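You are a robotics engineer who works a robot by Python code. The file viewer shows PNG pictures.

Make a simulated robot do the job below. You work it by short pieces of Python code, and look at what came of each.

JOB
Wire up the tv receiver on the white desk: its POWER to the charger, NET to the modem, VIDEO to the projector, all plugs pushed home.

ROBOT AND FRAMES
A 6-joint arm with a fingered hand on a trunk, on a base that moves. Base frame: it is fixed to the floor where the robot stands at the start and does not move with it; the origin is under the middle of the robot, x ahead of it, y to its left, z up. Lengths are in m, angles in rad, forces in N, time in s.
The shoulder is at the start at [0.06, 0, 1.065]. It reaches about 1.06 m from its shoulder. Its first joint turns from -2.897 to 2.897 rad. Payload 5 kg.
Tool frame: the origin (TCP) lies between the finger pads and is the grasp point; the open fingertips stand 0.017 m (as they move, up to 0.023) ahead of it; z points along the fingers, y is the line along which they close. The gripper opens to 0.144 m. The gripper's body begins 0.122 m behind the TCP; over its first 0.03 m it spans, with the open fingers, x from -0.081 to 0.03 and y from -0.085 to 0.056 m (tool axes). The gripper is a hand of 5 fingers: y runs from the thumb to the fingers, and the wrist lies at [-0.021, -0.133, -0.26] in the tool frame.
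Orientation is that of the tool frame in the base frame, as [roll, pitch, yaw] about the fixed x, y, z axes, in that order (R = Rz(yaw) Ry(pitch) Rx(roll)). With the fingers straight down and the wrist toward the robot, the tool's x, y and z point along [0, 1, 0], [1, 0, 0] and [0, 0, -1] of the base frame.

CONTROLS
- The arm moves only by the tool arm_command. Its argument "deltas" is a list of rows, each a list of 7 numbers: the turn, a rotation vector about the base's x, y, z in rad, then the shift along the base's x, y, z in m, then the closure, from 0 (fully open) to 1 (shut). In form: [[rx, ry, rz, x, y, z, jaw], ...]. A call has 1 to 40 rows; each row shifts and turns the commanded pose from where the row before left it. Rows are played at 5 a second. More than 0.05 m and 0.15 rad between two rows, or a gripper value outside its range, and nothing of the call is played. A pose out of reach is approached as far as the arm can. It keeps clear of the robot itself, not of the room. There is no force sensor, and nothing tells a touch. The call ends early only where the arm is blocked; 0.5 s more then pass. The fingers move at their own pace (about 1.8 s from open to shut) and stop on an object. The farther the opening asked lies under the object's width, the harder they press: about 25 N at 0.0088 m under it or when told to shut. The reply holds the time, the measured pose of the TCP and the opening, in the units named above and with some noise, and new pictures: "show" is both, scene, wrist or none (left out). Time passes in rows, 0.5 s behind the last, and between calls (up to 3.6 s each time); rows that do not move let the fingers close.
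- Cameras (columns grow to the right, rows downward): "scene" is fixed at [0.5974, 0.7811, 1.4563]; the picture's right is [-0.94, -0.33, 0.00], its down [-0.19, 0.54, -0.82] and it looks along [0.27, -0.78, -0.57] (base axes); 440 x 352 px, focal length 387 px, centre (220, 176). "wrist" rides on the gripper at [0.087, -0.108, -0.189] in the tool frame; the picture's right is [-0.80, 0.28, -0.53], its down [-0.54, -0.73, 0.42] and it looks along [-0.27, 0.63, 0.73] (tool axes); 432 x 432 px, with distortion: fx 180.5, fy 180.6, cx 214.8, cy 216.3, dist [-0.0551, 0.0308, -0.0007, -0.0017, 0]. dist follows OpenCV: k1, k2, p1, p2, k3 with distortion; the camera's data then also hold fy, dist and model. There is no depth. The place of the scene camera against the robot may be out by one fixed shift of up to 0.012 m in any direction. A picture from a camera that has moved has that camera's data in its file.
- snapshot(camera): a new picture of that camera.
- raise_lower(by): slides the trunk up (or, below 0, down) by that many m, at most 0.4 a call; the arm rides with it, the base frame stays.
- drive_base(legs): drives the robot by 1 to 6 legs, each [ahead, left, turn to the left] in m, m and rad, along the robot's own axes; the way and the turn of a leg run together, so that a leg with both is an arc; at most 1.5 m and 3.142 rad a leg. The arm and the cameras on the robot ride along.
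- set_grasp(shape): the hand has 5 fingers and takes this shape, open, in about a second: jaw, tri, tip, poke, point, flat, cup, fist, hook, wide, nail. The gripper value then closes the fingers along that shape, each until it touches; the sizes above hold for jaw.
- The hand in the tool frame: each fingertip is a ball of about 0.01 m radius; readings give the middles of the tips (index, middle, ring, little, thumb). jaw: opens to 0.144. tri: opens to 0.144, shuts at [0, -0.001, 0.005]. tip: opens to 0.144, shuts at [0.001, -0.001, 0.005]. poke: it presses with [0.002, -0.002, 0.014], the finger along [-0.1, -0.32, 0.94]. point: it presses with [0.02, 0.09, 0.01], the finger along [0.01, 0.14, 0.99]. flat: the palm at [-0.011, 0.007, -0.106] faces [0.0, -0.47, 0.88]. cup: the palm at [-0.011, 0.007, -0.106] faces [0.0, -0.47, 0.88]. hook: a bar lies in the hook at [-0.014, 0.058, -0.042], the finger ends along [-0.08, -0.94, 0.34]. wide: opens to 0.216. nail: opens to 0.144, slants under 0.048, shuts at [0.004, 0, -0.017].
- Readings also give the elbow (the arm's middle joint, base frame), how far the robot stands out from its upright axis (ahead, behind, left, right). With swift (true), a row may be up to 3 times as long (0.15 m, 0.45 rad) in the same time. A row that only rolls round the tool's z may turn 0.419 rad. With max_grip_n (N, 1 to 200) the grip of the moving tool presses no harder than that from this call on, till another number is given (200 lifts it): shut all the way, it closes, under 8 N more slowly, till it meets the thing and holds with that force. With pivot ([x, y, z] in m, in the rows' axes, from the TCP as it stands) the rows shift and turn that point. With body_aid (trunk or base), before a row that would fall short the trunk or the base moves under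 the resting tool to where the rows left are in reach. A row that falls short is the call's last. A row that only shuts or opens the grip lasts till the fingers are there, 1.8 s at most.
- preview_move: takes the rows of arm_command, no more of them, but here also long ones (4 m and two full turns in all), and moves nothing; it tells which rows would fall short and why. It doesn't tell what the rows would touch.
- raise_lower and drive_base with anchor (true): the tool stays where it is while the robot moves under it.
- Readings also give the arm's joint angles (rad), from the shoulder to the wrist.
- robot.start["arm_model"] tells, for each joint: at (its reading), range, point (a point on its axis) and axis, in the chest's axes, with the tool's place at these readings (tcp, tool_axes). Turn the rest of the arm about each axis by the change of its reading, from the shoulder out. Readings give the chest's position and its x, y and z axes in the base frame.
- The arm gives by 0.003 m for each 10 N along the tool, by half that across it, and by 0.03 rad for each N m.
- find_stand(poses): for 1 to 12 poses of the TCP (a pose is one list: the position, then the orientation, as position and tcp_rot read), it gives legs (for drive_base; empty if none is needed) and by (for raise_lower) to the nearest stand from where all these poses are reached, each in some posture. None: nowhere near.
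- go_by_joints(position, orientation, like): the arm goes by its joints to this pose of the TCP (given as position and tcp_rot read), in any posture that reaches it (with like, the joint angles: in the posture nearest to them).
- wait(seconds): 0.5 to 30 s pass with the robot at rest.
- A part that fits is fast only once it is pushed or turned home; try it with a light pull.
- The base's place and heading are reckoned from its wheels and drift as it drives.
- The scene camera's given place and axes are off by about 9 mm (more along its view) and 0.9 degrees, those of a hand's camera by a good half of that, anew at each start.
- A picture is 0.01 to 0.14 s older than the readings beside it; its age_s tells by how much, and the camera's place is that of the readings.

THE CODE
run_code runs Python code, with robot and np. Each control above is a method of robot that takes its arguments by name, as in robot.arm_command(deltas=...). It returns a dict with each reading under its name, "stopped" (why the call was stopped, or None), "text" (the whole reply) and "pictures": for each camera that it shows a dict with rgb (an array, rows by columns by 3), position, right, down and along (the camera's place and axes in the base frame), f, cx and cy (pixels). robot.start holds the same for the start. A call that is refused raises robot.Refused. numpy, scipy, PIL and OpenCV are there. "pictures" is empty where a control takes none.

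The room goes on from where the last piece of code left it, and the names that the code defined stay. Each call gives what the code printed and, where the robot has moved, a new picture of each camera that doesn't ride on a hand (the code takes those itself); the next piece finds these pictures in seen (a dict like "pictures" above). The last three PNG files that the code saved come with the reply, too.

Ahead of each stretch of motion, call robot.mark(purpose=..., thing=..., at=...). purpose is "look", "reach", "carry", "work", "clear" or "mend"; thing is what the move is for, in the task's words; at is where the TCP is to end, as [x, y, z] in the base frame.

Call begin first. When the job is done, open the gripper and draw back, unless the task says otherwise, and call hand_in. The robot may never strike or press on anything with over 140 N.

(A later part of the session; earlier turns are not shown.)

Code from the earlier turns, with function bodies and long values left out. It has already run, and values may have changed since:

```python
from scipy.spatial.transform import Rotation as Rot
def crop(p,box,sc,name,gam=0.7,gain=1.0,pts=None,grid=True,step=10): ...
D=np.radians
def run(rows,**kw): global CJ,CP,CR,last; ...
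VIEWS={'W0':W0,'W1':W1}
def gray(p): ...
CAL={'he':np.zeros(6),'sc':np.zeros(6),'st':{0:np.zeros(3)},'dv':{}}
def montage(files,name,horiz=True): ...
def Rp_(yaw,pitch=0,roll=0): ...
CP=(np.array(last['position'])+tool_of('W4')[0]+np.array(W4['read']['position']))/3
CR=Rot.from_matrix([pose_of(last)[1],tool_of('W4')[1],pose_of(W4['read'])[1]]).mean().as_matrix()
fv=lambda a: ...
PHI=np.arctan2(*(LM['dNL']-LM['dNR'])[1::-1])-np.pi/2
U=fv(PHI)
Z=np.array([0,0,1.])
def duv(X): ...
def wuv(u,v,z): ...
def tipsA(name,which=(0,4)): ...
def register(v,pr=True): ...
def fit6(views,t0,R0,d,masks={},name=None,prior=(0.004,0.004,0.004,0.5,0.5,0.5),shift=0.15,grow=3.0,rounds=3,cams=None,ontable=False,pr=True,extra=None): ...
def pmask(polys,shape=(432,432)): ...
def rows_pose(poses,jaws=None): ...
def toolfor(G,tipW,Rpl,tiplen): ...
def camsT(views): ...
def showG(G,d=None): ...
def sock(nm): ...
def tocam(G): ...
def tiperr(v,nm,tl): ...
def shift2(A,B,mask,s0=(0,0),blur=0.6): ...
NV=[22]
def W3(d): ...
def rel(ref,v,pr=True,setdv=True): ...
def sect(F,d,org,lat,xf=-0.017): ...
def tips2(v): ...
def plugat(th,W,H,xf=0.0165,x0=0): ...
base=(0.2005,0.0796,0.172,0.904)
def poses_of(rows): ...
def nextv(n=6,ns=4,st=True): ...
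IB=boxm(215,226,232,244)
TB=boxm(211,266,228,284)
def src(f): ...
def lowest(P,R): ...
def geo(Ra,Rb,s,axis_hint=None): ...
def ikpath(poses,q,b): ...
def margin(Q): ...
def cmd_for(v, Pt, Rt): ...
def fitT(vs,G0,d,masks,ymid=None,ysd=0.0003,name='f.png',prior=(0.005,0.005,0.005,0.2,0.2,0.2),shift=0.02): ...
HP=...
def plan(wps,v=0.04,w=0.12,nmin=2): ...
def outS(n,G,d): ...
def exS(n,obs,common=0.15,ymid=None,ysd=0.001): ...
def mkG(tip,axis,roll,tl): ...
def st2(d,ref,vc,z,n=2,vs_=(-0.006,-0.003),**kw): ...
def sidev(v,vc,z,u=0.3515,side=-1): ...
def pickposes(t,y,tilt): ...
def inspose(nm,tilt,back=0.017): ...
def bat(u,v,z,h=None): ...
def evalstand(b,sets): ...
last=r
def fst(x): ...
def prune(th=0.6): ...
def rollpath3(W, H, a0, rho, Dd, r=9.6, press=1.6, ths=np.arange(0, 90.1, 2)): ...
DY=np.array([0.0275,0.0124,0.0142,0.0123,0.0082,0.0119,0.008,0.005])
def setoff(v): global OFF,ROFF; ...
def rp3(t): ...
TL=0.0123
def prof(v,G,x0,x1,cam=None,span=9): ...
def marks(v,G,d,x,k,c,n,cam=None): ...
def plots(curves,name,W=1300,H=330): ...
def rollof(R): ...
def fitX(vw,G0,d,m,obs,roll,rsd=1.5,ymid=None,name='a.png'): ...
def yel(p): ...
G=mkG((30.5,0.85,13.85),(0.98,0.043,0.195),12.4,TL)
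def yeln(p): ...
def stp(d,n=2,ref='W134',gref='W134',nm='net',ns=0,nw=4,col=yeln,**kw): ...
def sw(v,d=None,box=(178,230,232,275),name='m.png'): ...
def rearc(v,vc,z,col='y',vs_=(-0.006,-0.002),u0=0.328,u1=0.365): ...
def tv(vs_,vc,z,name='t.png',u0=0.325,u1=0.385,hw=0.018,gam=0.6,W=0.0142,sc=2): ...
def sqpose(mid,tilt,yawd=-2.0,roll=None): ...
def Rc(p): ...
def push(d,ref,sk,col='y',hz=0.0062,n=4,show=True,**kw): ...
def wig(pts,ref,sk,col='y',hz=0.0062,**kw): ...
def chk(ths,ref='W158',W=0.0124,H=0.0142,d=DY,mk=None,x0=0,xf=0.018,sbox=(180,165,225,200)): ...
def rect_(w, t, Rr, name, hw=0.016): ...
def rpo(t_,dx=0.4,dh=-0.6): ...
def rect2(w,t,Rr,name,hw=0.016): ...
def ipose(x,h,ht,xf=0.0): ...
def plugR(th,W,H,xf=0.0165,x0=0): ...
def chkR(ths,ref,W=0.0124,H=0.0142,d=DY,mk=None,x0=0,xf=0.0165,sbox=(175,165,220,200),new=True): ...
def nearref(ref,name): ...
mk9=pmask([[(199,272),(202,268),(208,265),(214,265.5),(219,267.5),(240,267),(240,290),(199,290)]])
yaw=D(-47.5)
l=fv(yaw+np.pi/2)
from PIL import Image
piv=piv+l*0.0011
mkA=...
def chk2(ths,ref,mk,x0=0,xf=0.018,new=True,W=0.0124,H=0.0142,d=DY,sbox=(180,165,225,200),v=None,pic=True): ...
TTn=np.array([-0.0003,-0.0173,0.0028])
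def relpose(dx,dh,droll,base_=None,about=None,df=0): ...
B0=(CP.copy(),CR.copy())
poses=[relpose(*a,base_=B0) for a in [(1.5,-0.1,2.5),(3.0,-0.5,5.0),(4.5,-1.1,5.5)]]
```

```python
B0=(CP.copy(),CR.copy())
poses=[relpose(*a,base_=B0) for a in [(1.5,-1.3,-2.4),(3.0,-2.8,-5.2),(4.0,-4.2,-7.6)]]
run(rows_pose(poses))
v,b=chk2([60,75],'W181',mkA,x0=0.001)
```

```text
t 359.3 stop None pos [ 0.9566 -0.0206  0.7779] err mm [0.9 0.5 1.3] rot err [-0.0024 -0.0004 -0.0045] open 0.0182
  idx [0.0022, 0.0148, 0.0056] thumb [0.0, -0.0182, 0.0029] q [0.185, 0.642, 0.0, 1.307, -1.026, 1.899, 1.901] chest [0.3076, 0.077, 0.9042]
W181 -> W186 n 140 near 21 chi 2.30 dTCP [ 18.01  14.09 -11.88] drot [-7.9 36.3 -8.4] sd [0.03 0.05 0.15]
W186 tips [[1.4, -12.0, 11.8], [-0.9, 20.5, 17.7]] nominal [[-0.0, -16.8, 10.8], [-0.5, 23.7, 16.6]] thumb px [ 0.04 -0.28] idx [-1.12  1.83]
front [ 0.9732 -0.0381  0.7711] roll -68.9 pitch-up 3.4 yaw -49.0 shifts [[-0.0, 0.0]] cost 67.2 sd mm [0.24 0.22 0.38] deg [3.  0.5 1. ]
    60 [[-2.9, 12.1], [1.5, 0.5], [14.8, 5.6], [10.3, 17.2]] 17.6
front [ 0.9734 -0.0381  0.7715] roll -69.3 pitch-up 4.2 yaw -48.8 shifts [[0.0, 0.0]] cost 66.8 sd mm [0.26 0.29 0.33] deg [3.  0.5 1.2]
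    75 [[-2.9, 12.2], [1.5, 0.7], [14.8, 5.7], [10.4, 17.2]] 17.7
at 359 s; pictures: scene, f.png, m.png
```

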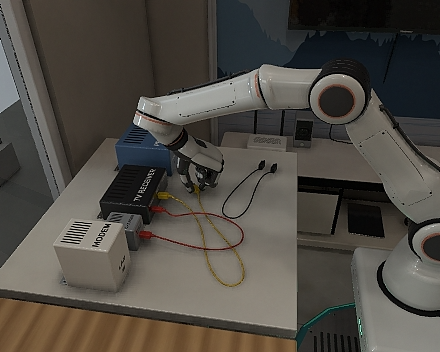

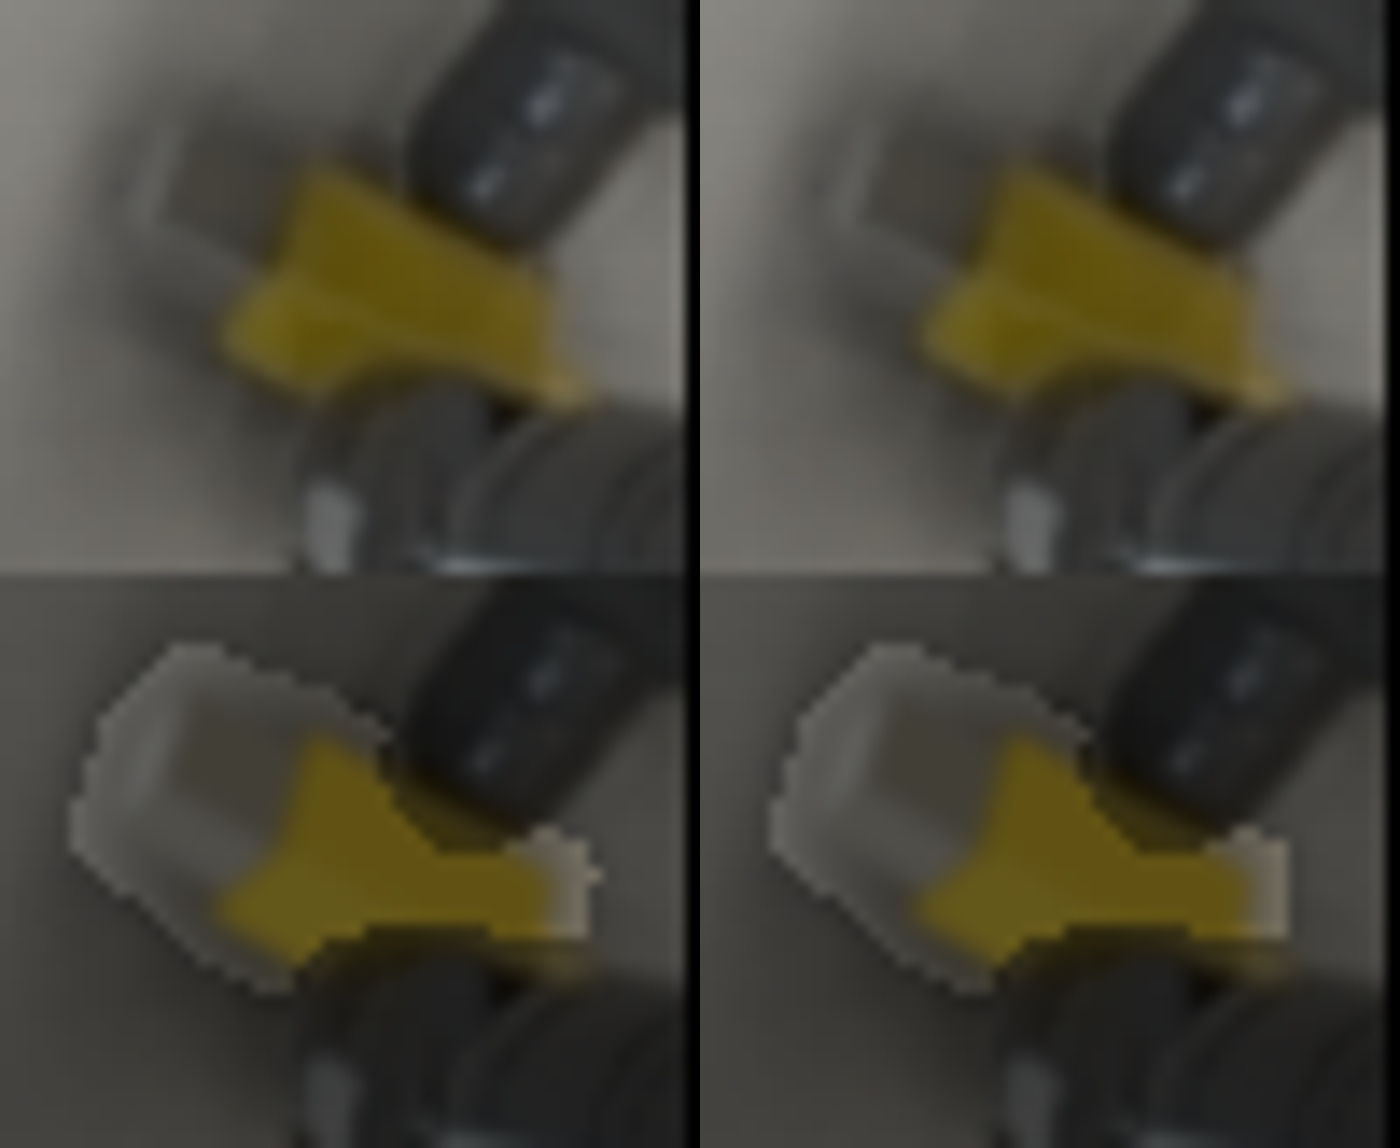

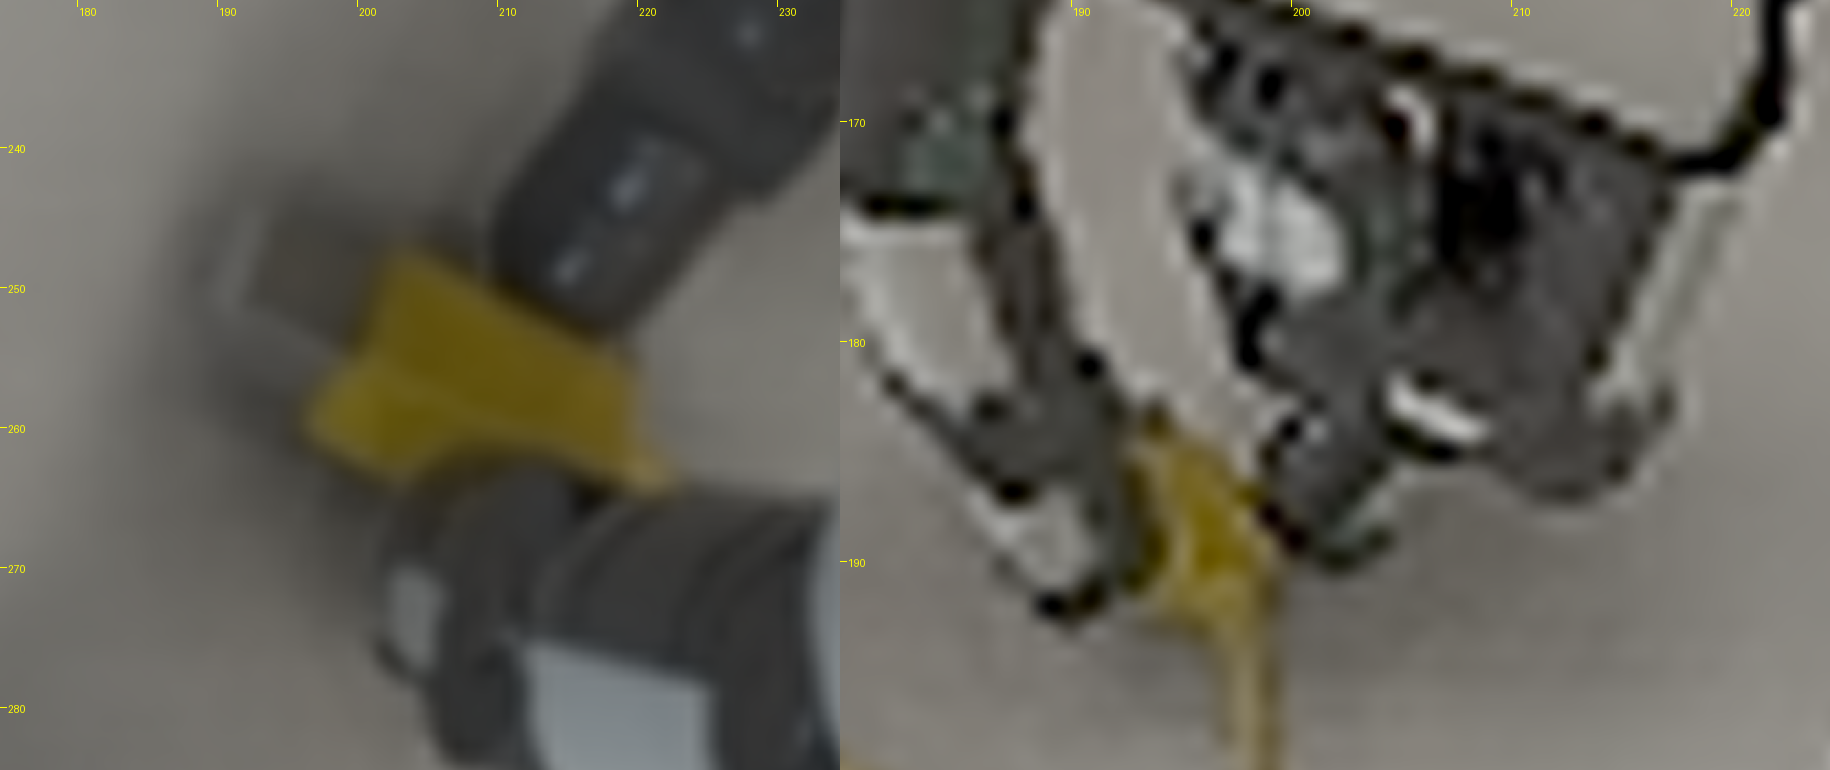

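```python
B0=(CP.copy(),CR.copy())
poses=[relpose(*a,base_=B0) for a in [(1.0,-1.6,-2.6),(2.0,-3.2,-5.2),(2.8,-4.8,-7.8)]]
run(rows_pose(poses))
mkB=pmask([[(200.5,272),(201,266),(204,262.5),(208,260.6),(213,260.6),(218,262.5),(240,262),(240,295),(200,295)],[(208.5,247.5),(212,250),(216,252),(221,252),(235,240),(225,228),(212,238)]])
v,b=chk2([80],'W181',mkB,x0=0.001)
```

```text
t 360.5 stop None pos [ 0.9597 -0.0179  0.7772] err mm [1.7 1.1 3.1] rot err [ 0.0003 -0.0054 -0.0029] open 0.0176
  idx [0.0015, 0.0161, 0.005] thumb [-0.0001, -0.0172, 0.0031] q [0.145, 0.747, 0.0, 1.178, -1.206, 2.101, 1.799] chest [0.3076, 0.0771, 0.9042]
W181 -> W187 n 115 near 20 chi 2.49 dTCP [ 20.98  16.18 -12.71] drot [-69.7 153.2  -4.3] sd [0.04 0.06 0.17]
W187 tips [[0.4, -10.5, 13.4], [-1.2, 22.9, 14.3]] nominal [[-0.2, -14.0, 12.5], [-0.9, 26.8, 12.9]] thumb px [ 0.35 -1.09] idx [-0.82  1.68]
front [ 0.9728 -0.0376  0.7673] roll -90.1 pitch-up 0.0 yaw -47.2 shifts [[-0.0, 0.0]] cost 103.8 sd mm [0.22 0.22 0.23] deg [3.6 0.5 1.3]
    80 [[-1.7, 12.3], [-1.7, -0.1], [12.5, -0.1], [12.5, 12.3]] 16.9
at 360 s; pictures: scene, f.png, m.png
```

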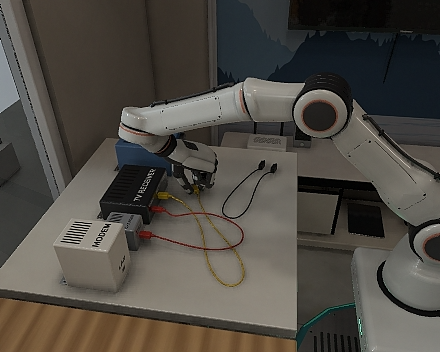

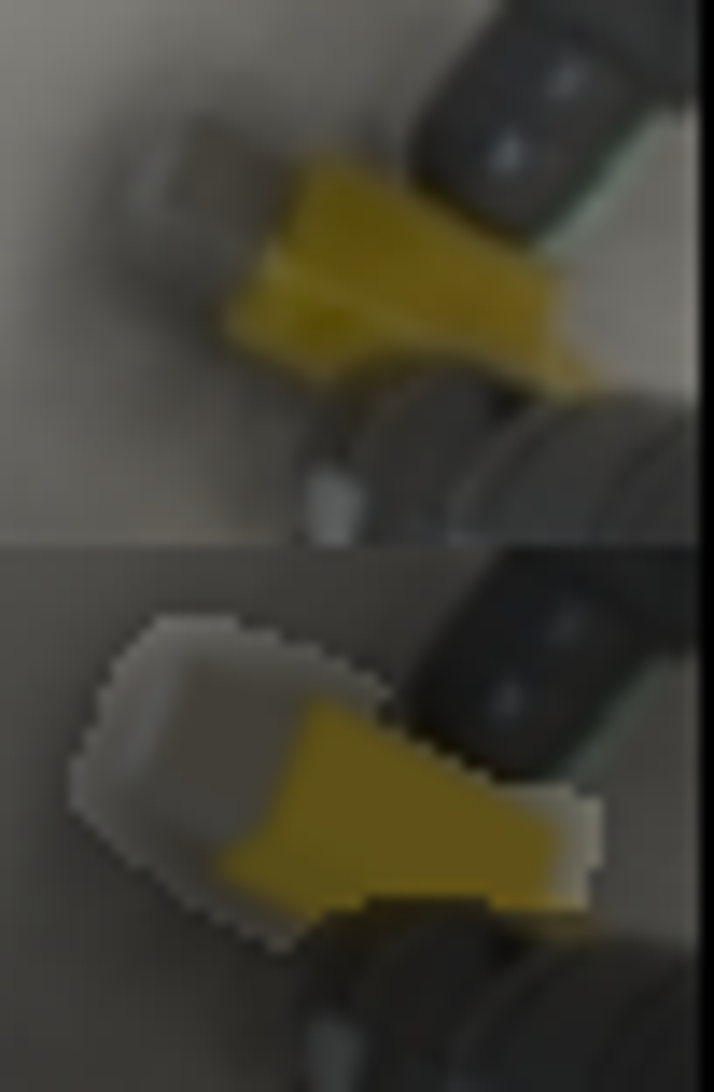

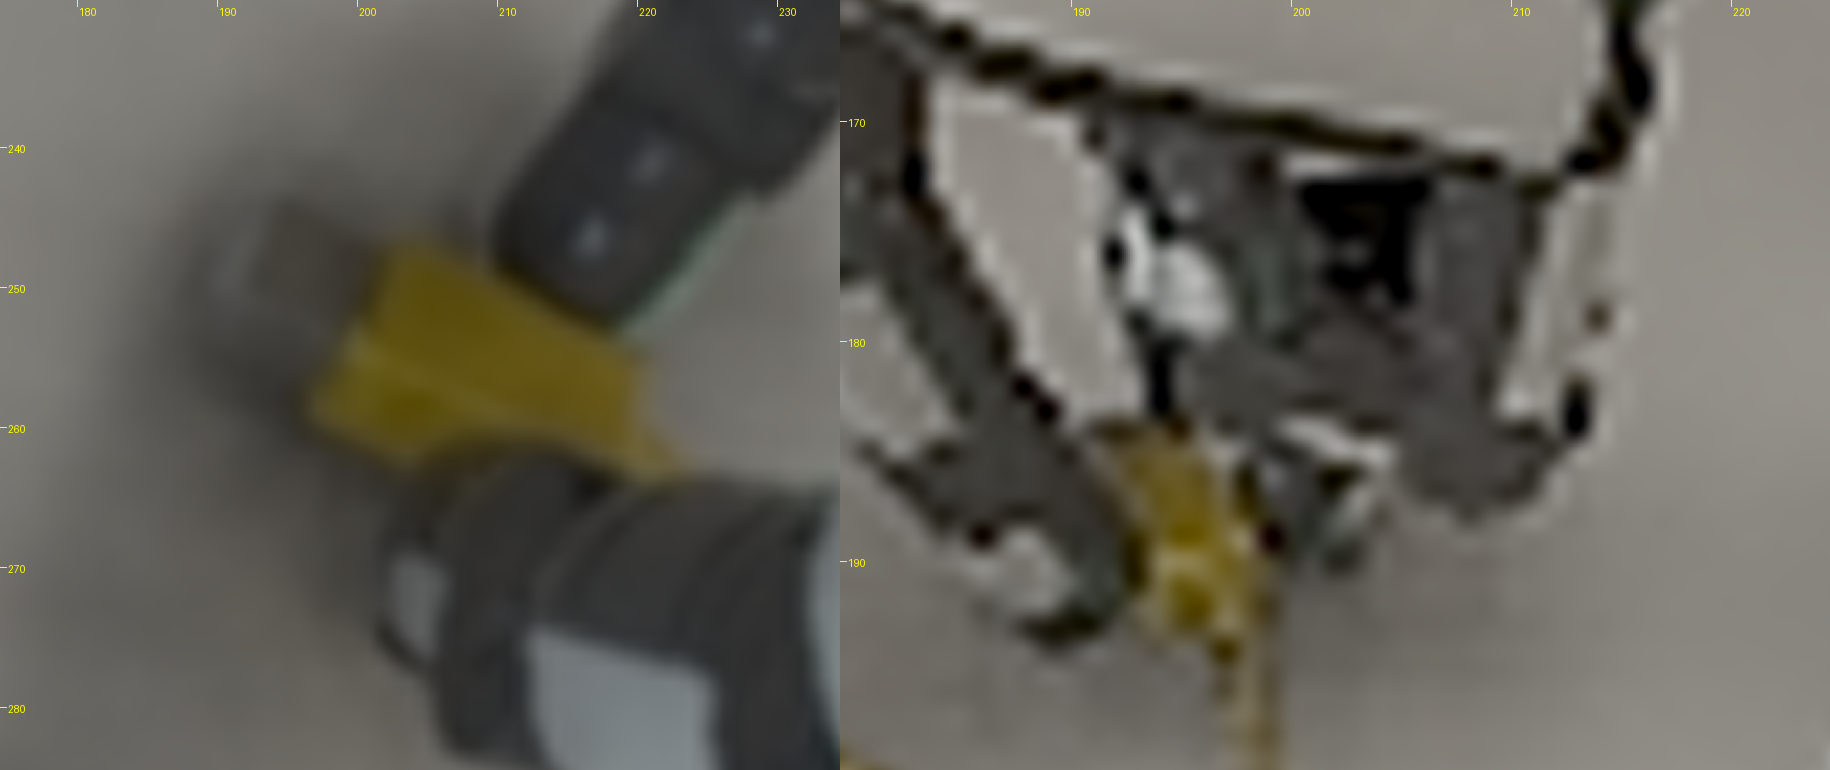

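```python
for f in [geo, lowest, tiperr, sock, tocam, camsT, showG, exS, rollof, margin, ikpath, rearc, tv, sw]:
    try: print(src(f))
    except Exception as e: print('ERR',f,e)
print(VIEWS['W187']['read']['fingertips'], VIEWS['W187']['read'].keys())
```

```text
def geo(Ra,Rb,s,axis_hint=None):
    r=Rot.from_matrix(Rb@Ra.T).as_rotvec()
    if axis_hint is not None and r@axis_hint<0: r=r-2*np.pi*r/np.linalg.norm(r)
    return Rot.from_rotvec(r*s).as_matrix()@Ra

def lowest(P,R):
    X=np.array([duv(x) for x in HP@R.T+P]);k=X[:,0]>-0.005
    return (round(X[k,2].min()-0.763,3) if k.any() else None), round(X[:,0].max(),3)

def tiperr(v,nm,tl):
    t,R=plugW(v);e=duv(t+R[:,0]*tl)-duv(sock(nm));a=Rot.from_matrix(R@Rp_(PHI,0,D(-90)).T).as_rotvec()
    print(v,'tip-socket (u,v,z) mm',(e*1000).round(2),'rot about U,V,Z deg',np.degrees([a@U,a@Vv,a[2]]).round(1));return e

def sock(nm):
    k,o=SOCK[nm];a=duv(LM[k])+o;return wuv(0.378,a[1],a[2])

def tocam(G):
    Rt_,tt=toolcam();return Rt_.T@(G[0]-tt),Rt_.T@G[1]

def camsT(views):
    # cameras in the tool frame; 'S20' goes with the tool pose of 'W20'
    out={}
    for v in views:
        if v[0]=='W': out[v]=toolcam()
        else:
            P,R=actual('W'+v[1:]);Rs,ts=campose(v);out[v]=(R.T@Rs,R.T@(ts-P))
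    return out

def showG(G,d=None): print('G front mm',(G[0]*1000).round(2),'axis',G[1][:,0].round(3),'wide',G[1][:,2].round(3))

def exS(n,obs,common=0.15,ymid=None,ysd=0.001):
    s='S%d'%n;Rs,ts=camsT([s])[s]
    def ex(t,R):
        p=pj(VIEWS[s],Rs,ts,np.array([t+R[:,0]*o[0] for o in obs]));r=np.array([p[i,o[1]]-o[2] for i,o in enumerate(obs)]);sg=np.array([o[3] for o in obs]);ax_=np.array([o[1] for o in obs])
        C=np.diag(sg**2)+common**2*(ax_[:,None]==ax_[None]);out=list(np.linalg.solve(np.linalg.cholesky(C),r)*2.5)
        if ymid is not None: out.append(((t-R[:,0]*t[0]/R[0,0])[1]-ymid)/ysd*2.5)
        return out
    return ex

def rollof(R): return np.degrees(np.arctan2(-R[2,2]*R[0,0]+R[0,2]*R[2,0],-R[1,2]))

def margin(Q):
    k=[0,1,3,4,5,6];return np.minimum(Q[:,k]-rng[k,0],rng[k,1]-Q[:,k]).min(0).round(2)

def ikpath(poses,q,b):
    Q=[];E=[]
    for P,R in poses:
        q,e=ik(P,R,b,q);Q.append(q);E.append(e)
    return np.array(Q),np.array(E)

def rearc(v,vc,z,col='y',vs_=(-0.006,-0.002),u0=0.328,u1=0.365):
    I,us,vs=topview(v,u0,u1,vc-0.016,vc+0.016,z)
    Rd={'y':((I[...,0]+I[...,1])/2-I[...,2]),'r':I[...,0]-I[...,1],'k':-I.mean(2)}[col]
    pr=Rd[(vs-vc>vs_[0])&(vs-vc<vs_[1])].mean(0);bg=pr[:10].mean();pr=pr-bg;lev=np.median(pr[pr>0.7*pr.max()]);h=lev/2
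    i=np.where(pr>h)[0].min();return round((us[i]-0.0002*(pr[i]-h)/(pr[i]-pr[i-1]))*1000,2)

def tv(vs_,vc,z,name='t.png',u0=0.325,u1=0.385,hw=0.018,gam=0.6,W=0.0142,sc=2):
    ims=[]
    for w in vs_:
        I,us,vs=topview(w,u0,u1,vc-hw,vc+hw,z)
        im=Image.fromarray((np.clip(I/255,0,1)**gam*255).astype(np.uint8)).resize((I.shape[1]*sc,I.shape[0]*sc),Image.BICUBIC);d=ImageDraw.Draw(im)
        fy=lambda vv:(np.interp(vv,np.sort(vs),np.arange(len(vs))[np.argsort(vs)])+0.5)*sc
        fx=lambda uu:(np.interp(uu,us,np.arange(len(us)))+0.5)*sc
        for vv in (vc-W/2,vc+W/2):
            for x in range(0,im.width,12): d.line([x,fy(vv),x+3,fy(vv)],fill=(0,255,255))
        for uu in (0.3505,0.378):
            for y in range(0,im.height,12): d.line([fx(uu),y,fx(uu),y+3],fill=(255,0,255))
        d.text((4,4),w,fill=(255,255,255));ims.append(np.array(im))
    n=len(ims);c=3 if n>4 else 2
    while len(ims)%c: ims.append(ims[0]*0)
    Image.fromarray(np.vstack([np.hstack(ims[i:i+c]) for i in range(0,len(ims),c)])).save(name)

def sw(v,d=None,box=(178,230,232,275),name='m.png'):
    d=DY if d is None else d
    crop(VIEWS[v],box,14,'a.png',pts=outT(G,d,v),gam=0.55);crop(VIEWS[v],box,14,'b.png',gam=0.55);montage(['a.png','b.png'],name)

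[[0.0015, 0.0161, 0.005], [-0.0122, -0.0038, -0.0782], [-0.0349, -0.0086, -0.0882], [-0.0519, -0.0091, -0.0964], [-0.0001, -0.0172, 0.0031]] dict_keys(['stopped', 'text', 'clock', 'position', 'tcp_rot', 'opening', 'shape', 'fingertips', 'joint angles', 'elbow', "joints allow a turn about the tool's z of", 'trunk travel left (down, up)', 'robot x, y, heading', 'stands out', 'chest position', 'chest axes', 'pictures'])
at 360 s; pictures: none, as the robot has not moved
```

```python
print(HP.round(3).tolist())
B0=(CP.copy(),CR.copy())
P1,R1=relpose(0,1.2,3.5,base_=B0)
mid=np.array([0.0007,-0.0006,0.0060])
poses=[]
for s_ in np.linspace(0,1,6)[1:]:
    Pa,Ra=relpose(0,1.2*min(1,2.5*s_),3.5*min(1,2.5*s_),base_=B0)
    R=Rot.from_rotvec(-l*D(15*s_)).as_matrix()@Ra
    poses.append((Pa+Ra@mid-R@mid,R))
print('tilt',np.degrees(np.arcsin(poses[-1][1][2,0])),lowest(*poses[-1]))
rows=rows_pose(poses)
pv=robot.preview_move(deltas=rows);print(pv['text'])
```

```text
[[0.011, 0.026, 0.016], [0.011, -0.026, 0.014], [0.026, 0.0, 0.005], [0.025, 0.062, -0.05], [0.034, 0.062, -0.12], [-0.08, 0.028, -0.055], [-0.082, 0.04, -0.115], [-0.055, 0.04, -0.036], [-0.055, 0.058, -0.115], [-0.08, -0.03, -0.15], [0.03, -0.074, -0.07], [0.11, -0.13, -0.17], [0.11, -0.085, -0.17], [0.11, -0.108, -0.22], [0.04, -0.09, -0.3], [-0.08, -0.18, -0.26], [0.04, -0.18, -0.26]]
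tilt 19.98220213581082 (np.float64(-0.001), np.float64(0.415))
every row is in reach
fingertips at the last pose, as now bent (base frame): [[0.948, -0.029, 0.769], [0.933, 0.013, 0.843], [0.919, 0.034, 0.845], [0.907, 0.048, 0.846], [0.971, -0.006, 0.771]]
at 360 s; pictures: scene
```

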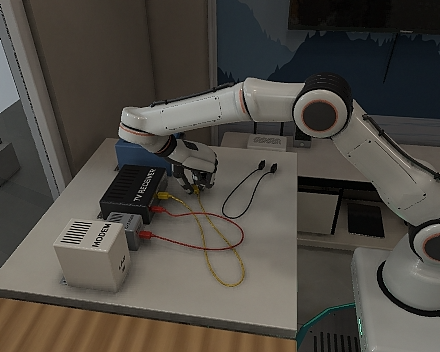

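```python
run(rows)
mkB2=mkB
v,b=chk2([72],'W181',mkB,x0=0.001)
```

```text
t 361.7 stop None pos [ 0.9573 -0.0165  0.7776] err mm [0.5 1.5 3.8] rot err [ 0.0019 -0.0009  0.0006] open 0.0173
  idx [0.0015, 0.0161, 0.005] thumb [-0.001, -0.0164, 0.0029] q [0.079, 0.597, 0.0, 1.456, -1.164, 1.778, 2.236] chest [0.3063, 0.0782, 0.9037]
W181 -> W188 n 85 near 21 chi 2.91 dTCP [ 20.41  17.07 -13.17] drot [-276.5  -42.5  -14.7] sd [0.1  0.16 0.23]
W188 tips [[0.9, -10.2, 12.8], [-2.6, 22.2, 14.8]] nominal [[0.6, -13.7, 11.5], [-1.0, 27.1, 13.9]] thumb px [ 0.84 -1.1 ] idx [-0.68  1.6 ]
front [ 0.9742 -0.0366  0.7709] roll -60.5 pitch-up 1.9 yaw -48.7 shifts [[-0.0, 0.0]] cost 354.6 sd mm [0.16 0.21 0.26] deg [2.  0.4 0.6]
    72 [[-1.7, 11.0], [4.4, 0.2], [16.8, 7.2], [10.7, 18.0]] 17.2
at 362 s; pictures: scene, f.png, m.png
```

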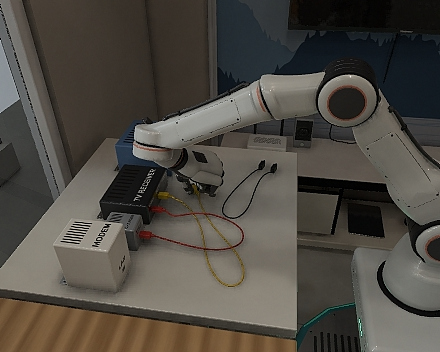

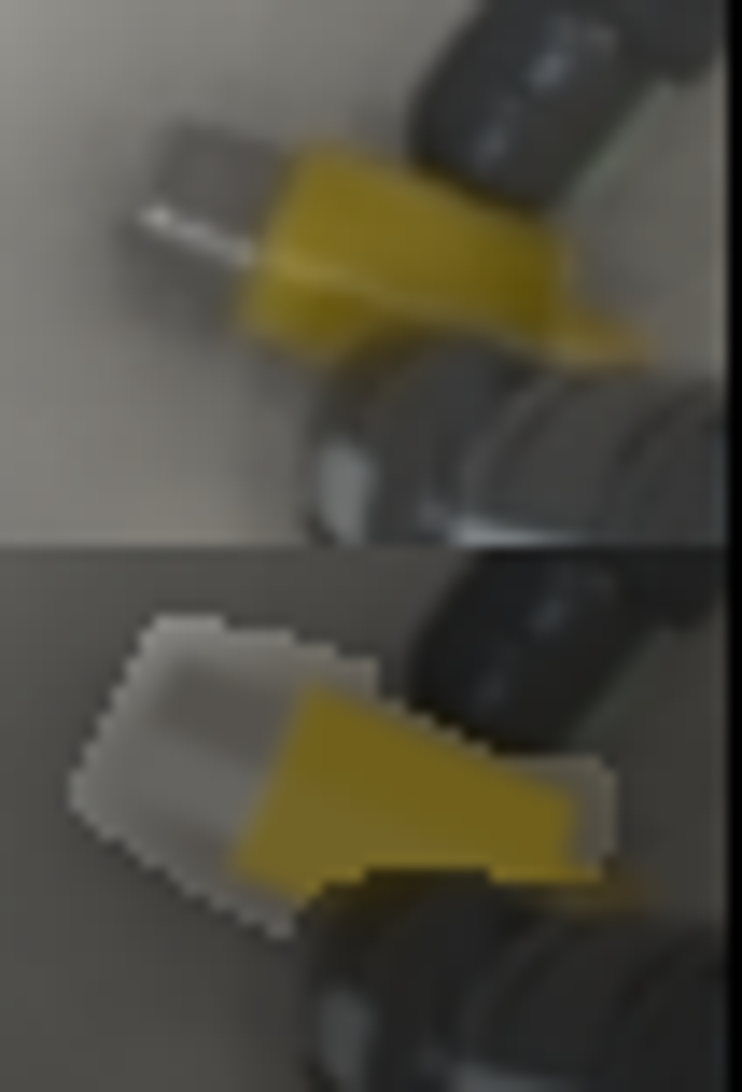

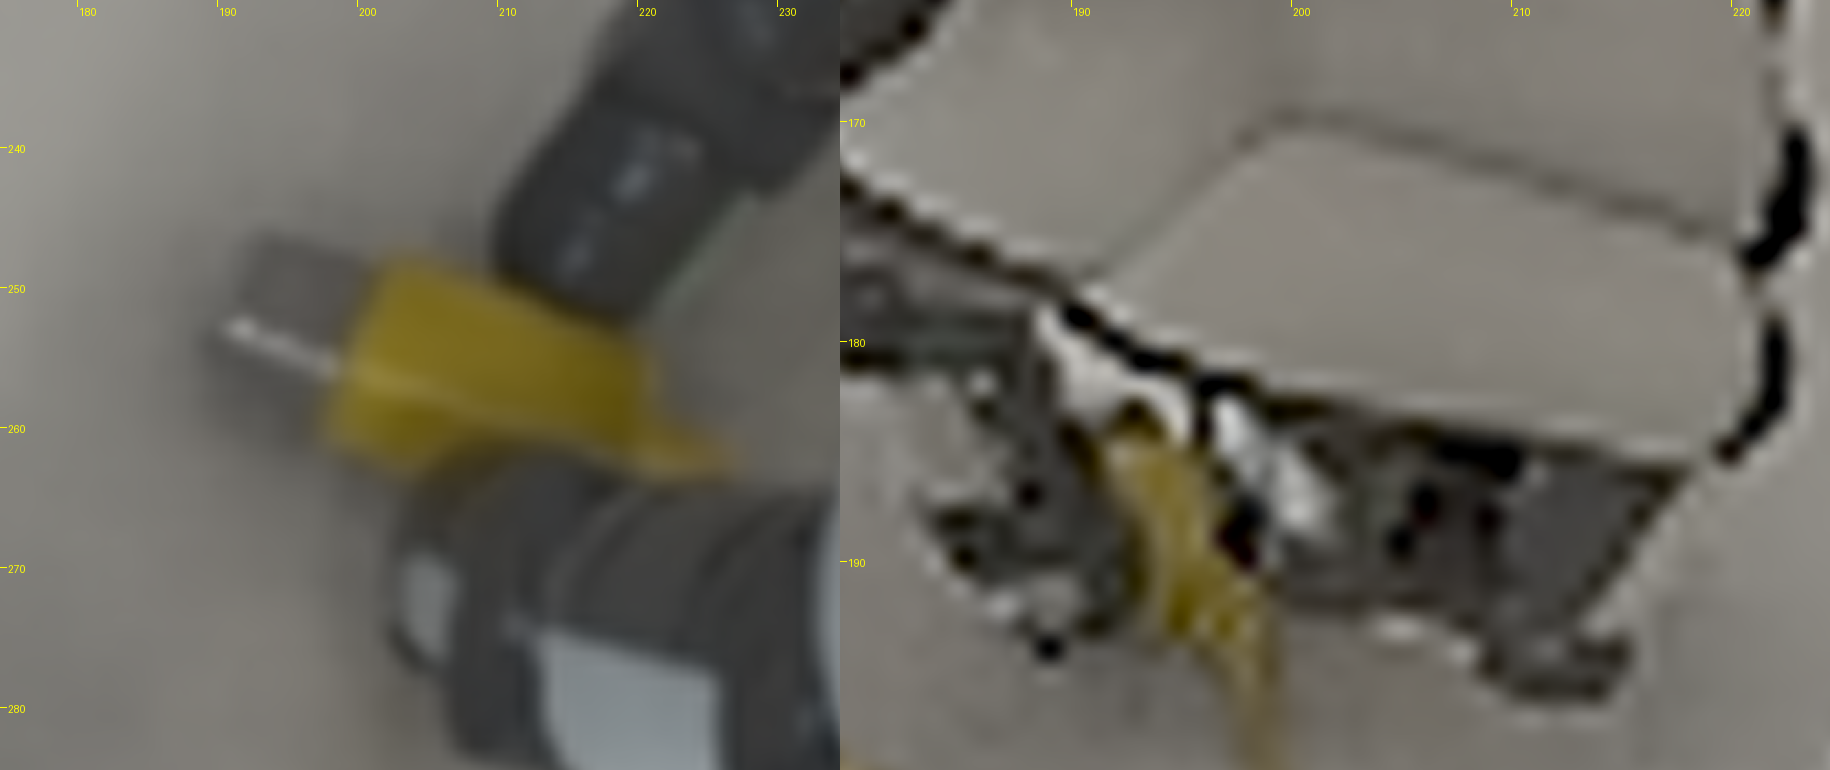

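```python
robot.mark(purpose='carry',thing='yellow network plug to the modem LAN socket',at=(CP+Z*0.03).tolist())
run([[0,0,0,0,0,0,1.0],[0,0,0,0,0,0.004,1.0],[0,0,0,*(W3(np.array([-0.001,0.001,0.008]))),1.0],[0,0,0,*(W3(np.array([-0.002,0.004,0.012]))),1.0]],max_grip_n=8)
v=nextv(16,10);CAL['dv'][v]=CAL['dv']['W188'].copy();rel('W188',v)
crop(VIEWS[v],(180,235,235,280),16,'a.png',gam=0.6);crop(VIEWS['S'+v[1:]],(175,160,220,200),20,'b.png',gam=0.6);montage(['a.png','b.png'],'m.png')
```

```text
t 363.1 stop None pos [ 0.9545 -0.012   0.7967] err mm [ 1.5  1.7 -1.1] rot err [-0.0064 -0.0022 -0.0001] open 0.0114
  idx [0.0007, 0.0138, 0.0051] thumb [0.0001, -0.0175, 0.0043] q [0.07, 0.567, 0.0, 1.454, -1.187, 1.827, 2.204] chest [0.3073, 0.0774, 0.9024]
W188 -> W189 n 175 near 43 chi 2.55 dTCP [-3.07  4.47 18.84] drot [-17.   -1.7  -3.6] sd [0.02 0.02 0.05]
at 363 s; pictures: scene, m.png
```

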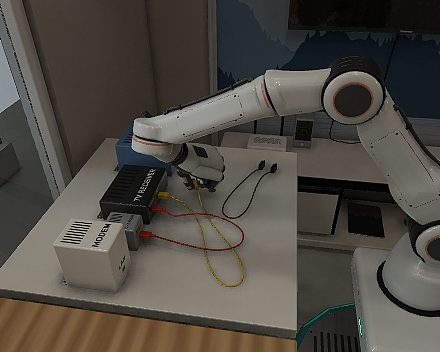

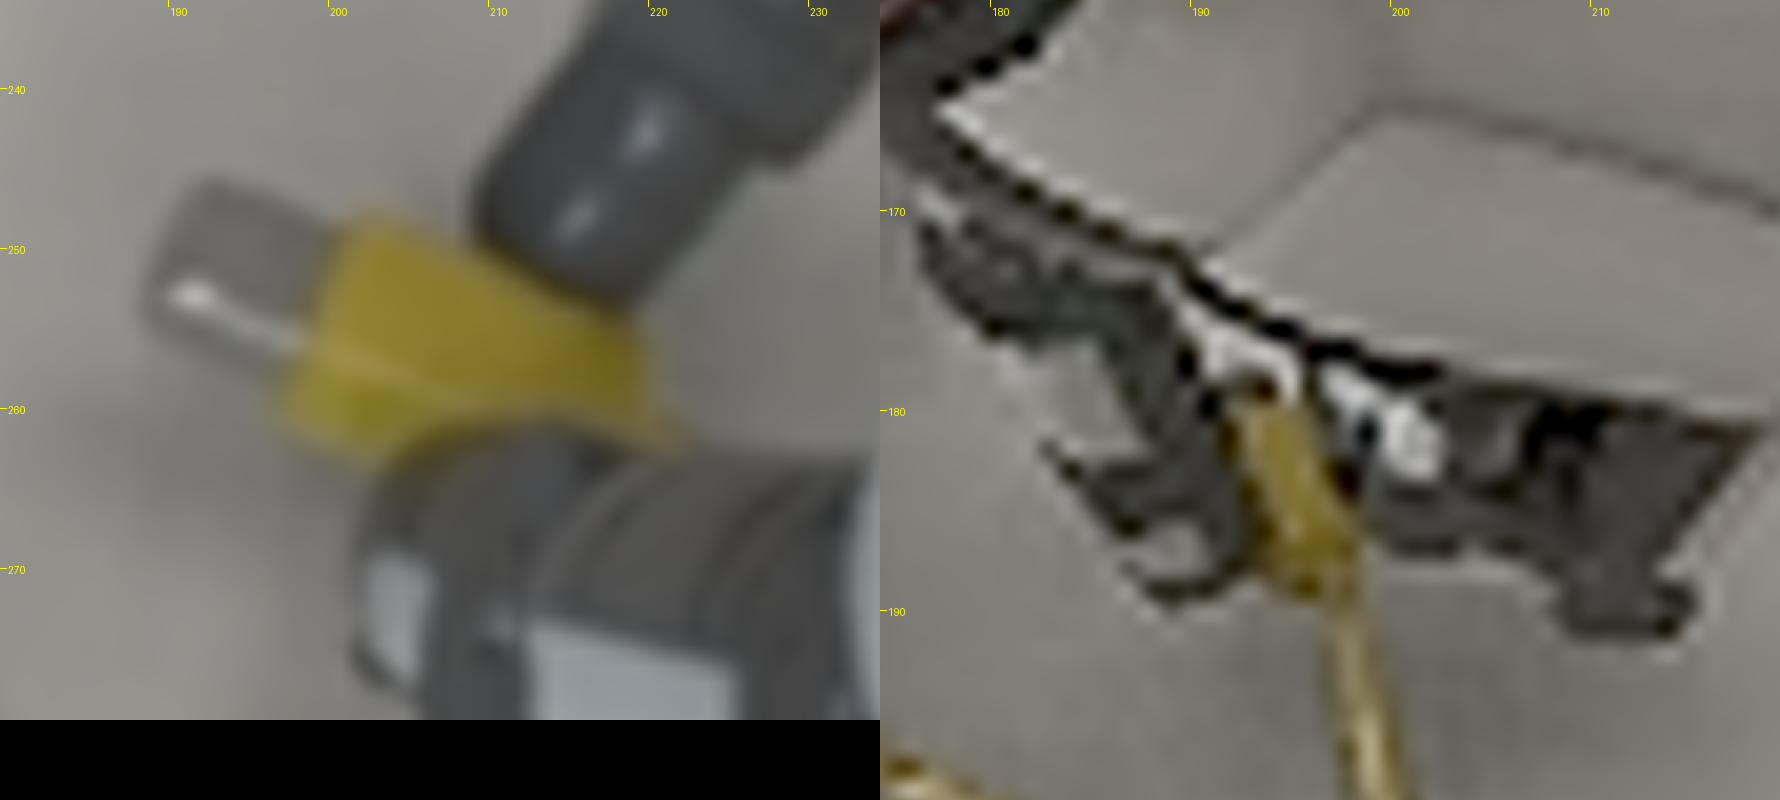

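```python
GB=(G[0].copy(),G[1].copy());showG(GB)
mkC=pmask([[(201,272),(201.5,266),(204,262.8),(208,260.3),(213,259.8),(218,261),(222,262),(240,261),(240,295),(200,295)],[(208,248.5),(212,252),(216,254),(221,253.5),(235,240),(225,228),(212,238)]])
ims=[]
for k,(ax_,ro) in enumerate([((0.99,0.03,0.1),12),((0.96,0.03,0.28),12),((0.96,0.03,0.28),0)]):
    a_=np.array(ax_);G0=mkG(np.array([0,-1,8.5])+a_*29.5,ax_,ro,TL)
    g=fitT(['W189'],G0,DY,{'W189':mkC},ymid=-0.0012,ysd=0.0005,name='f%d.png'%k);print('roll',rollof(g[1]));ims.append('f%d.png'%k)
montage(ims,'f.png')
fs=[]
for w in ['W134','W187','W188','W189']:
    crop(VIEWS[w],(183,238,228,272),10,w+'.png',gam=0.6);fs.append(w+'.png')
montage(fs,'m.png')
```

```text
G front mm [18.45  0.32 11.45] axis [0.98  0.043 0.195] wide [ 0.082 -0.977 -0.199]
G front mm [16.56 -1.13 15.38] axis [ 0.981 -0.011  0.191] wide [ 0.074 -0.898 -0.433]
   axis at pinch [ 0.   -0.94 12.15] cost 339.2
roll 26.036533134034052
G front mm [16.38 -0.5  16.59] axis [0.945 0.042 0.324] wide [ 0.174 -0.903 -0.392]
   axis at pinch [ 0.   -1.22 10.98] cost 357.1
roll 25.29659991682542
G front mm [16.65 -0.54 16.64] axis [0.955 0.033 0.294] wide [ 0.155 -0.903 -0.4  ]
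   axis at pinch [ 0.   -1.13 11.51] cost 356.3
roll 25.3191821366808
at 363 s; pictures: m.png
```

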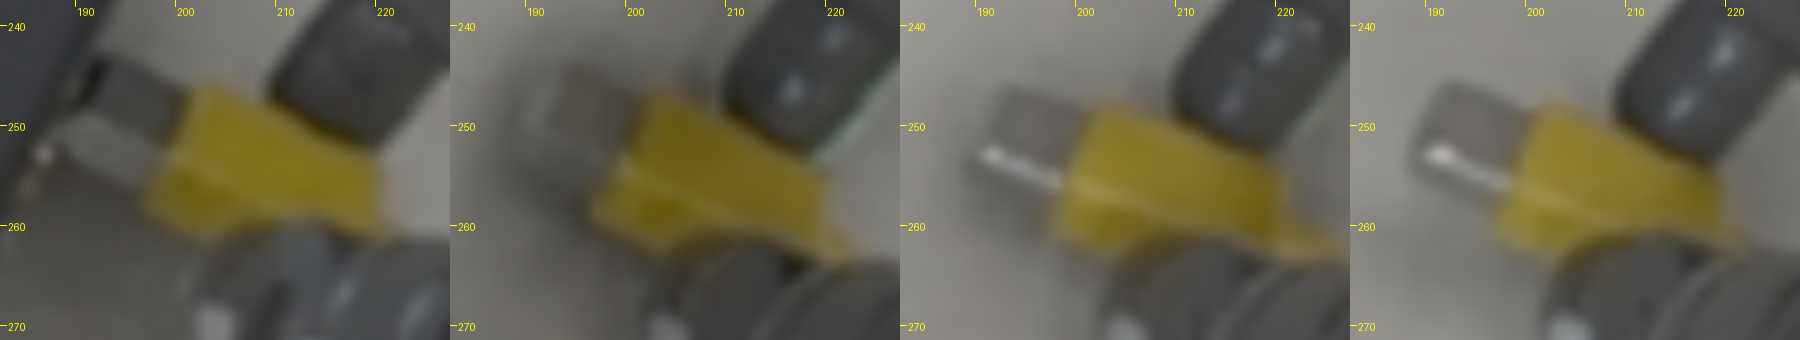

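```python
a_=np.array([0.97,0.025,0.24]);G=mkG(np.array([0,-1,8.5])+a_/np.linalg.norm(a_)*29.5,a_,8,TL);showG(G);GC=tocam(G)
sw('W189')
sL=sock('lan');Rpl=Rp_(PHI,0,D(-90))
Pt,Rt=toolfor(G,sL-U*0.035+Z*0.001,Rpl,TL);Pc,Rc_=cmd_for('W189',Pt,Rt)
print(duv(CP).round(3),duv(Pc).round(3),np.degrees(np.arcsin(Rc_[2,0])),np.degrees(np.arcsin(Rc_[2,1])))
R0_=CR.copy()
wps=[(wuv(0.272,0.325,0.832),geo(R0_,Rc_,0.25),1.0),(wuv(0.283,0.43,0.84),geo(R0_,Rc_,0.65),1.0),(wuv(0.296,0.54,0.828),geo(R0_,Rc_,0.95),1.0),(Pc,Rc_,1.0,0.022)]
rows=plan(wps,v=0.028,w=0.1);print(len(rows))
pv=robot.preview_move(deltas=rows);print(pv['text'])
Q,E=ikpath(poses_of(rows),np.array(last['joint angles']),base(last) if callable(base) else base);print(margin(Q),Q[-1].round(2),np.abs(E).max())
```

```text
G front mm [16.69 -0.57 12.63] axis [0.97  0.025 0.24 ] wide [ 0.057 -0.99  -0.125]
[0.282 0.276 0.798] [0.309 0.602 0.804] 12.841571660645076 7.459562751944559
15
every row is in reach
fingertips at the last pose, as now bent (base frame): [[0.926, 0.3, 0.801], [0.888, 0.32, 0.88], [0.862, 0.318, 0.884], [0.845, 0.317, 0.887], [0.918, 0.33, 0.797]]
[2.35 1.52 0.84 1.57 1.05 0.82] [-0.52  0.48  0.    1.6  -1.29  1.64  1.91] 1.904090573318876e-10
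at 363 s; pictures: scene, m.png
```

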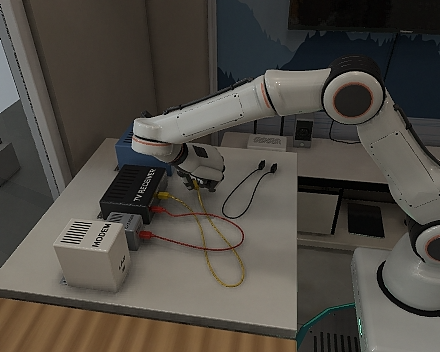

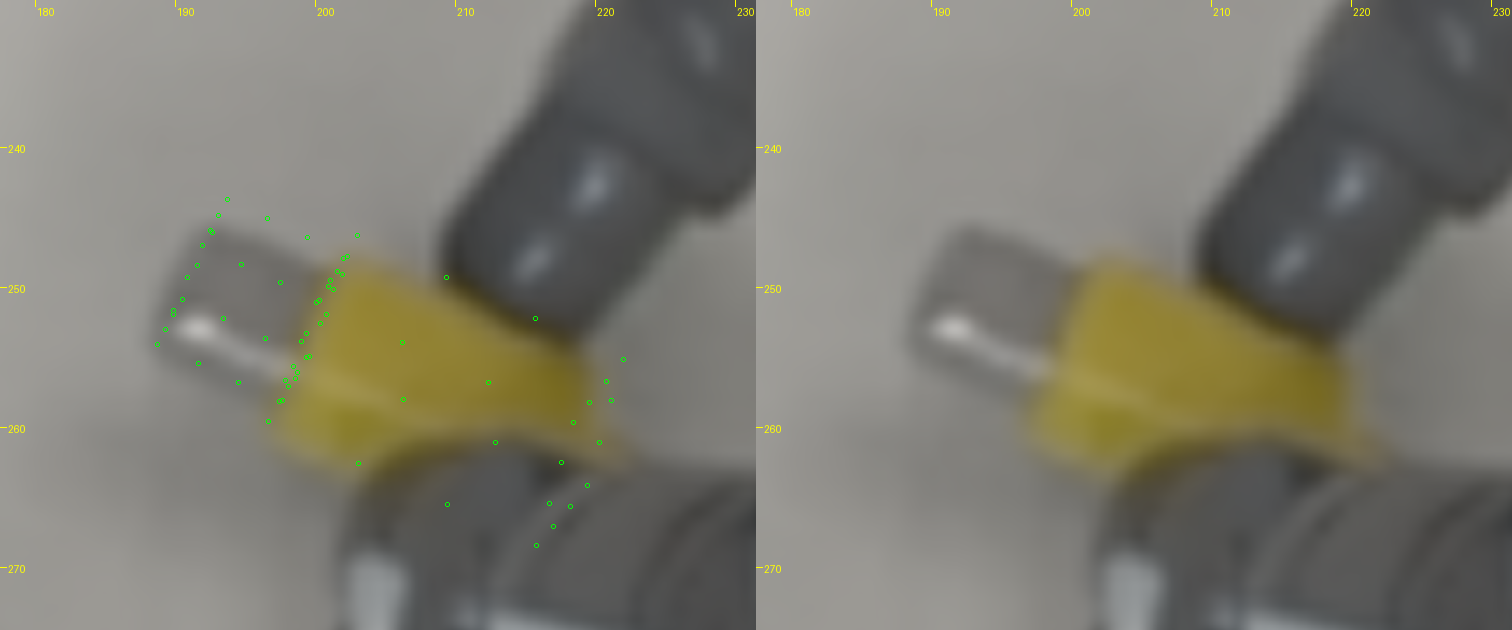

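```python
robot.mark(purpose='carry',thing='yellow network plug to the modem LAN socket',at=Pc.tolist())
run(rows)
v=nextv(16,16);register(v)
Image.fromarray(np.clip(VIEWS[v]['rgb'],0,255).astype(np.uint8)).resize((1080,1080),Image.LANCZOS).save('w.png')
crop(VIEWS[v],(150,215,235,280),11,'a.png',gam=0.6);crop(VIEWS['S'+v[1:]],(105,235,185,295),12,'b.png',gam=0.6);montage(['a.png','b.png'],'m.png')
```

```text
t 367.1 stop None pos [0.9201 0.3137 0.8042] err mm [0.2 1.9 0.5] rot err [ 0.0054 -0.0016 -0.0038] open 0.0117
  idx [0.0024, 0.0138, 0.0052] thumb [0.0005, -0.0181, 0.003] q [-0.513, 0.478, 0.0, 1.597, -1.288, 1.644, 1.915] chest [0.3057, 0.0784, 0.9018]
W190 n 13 rms 0.048 dv [ 0.9  0.8 -0.7  0.   0.3  0.2] TCP [0.9264 0.3059 0.805 ] vs cmd [ 6.5 -5.8  1.3] [ 0.0054  0.0013 -0.0143]
at 367 s; pictures: scene, w.png, m.png
```

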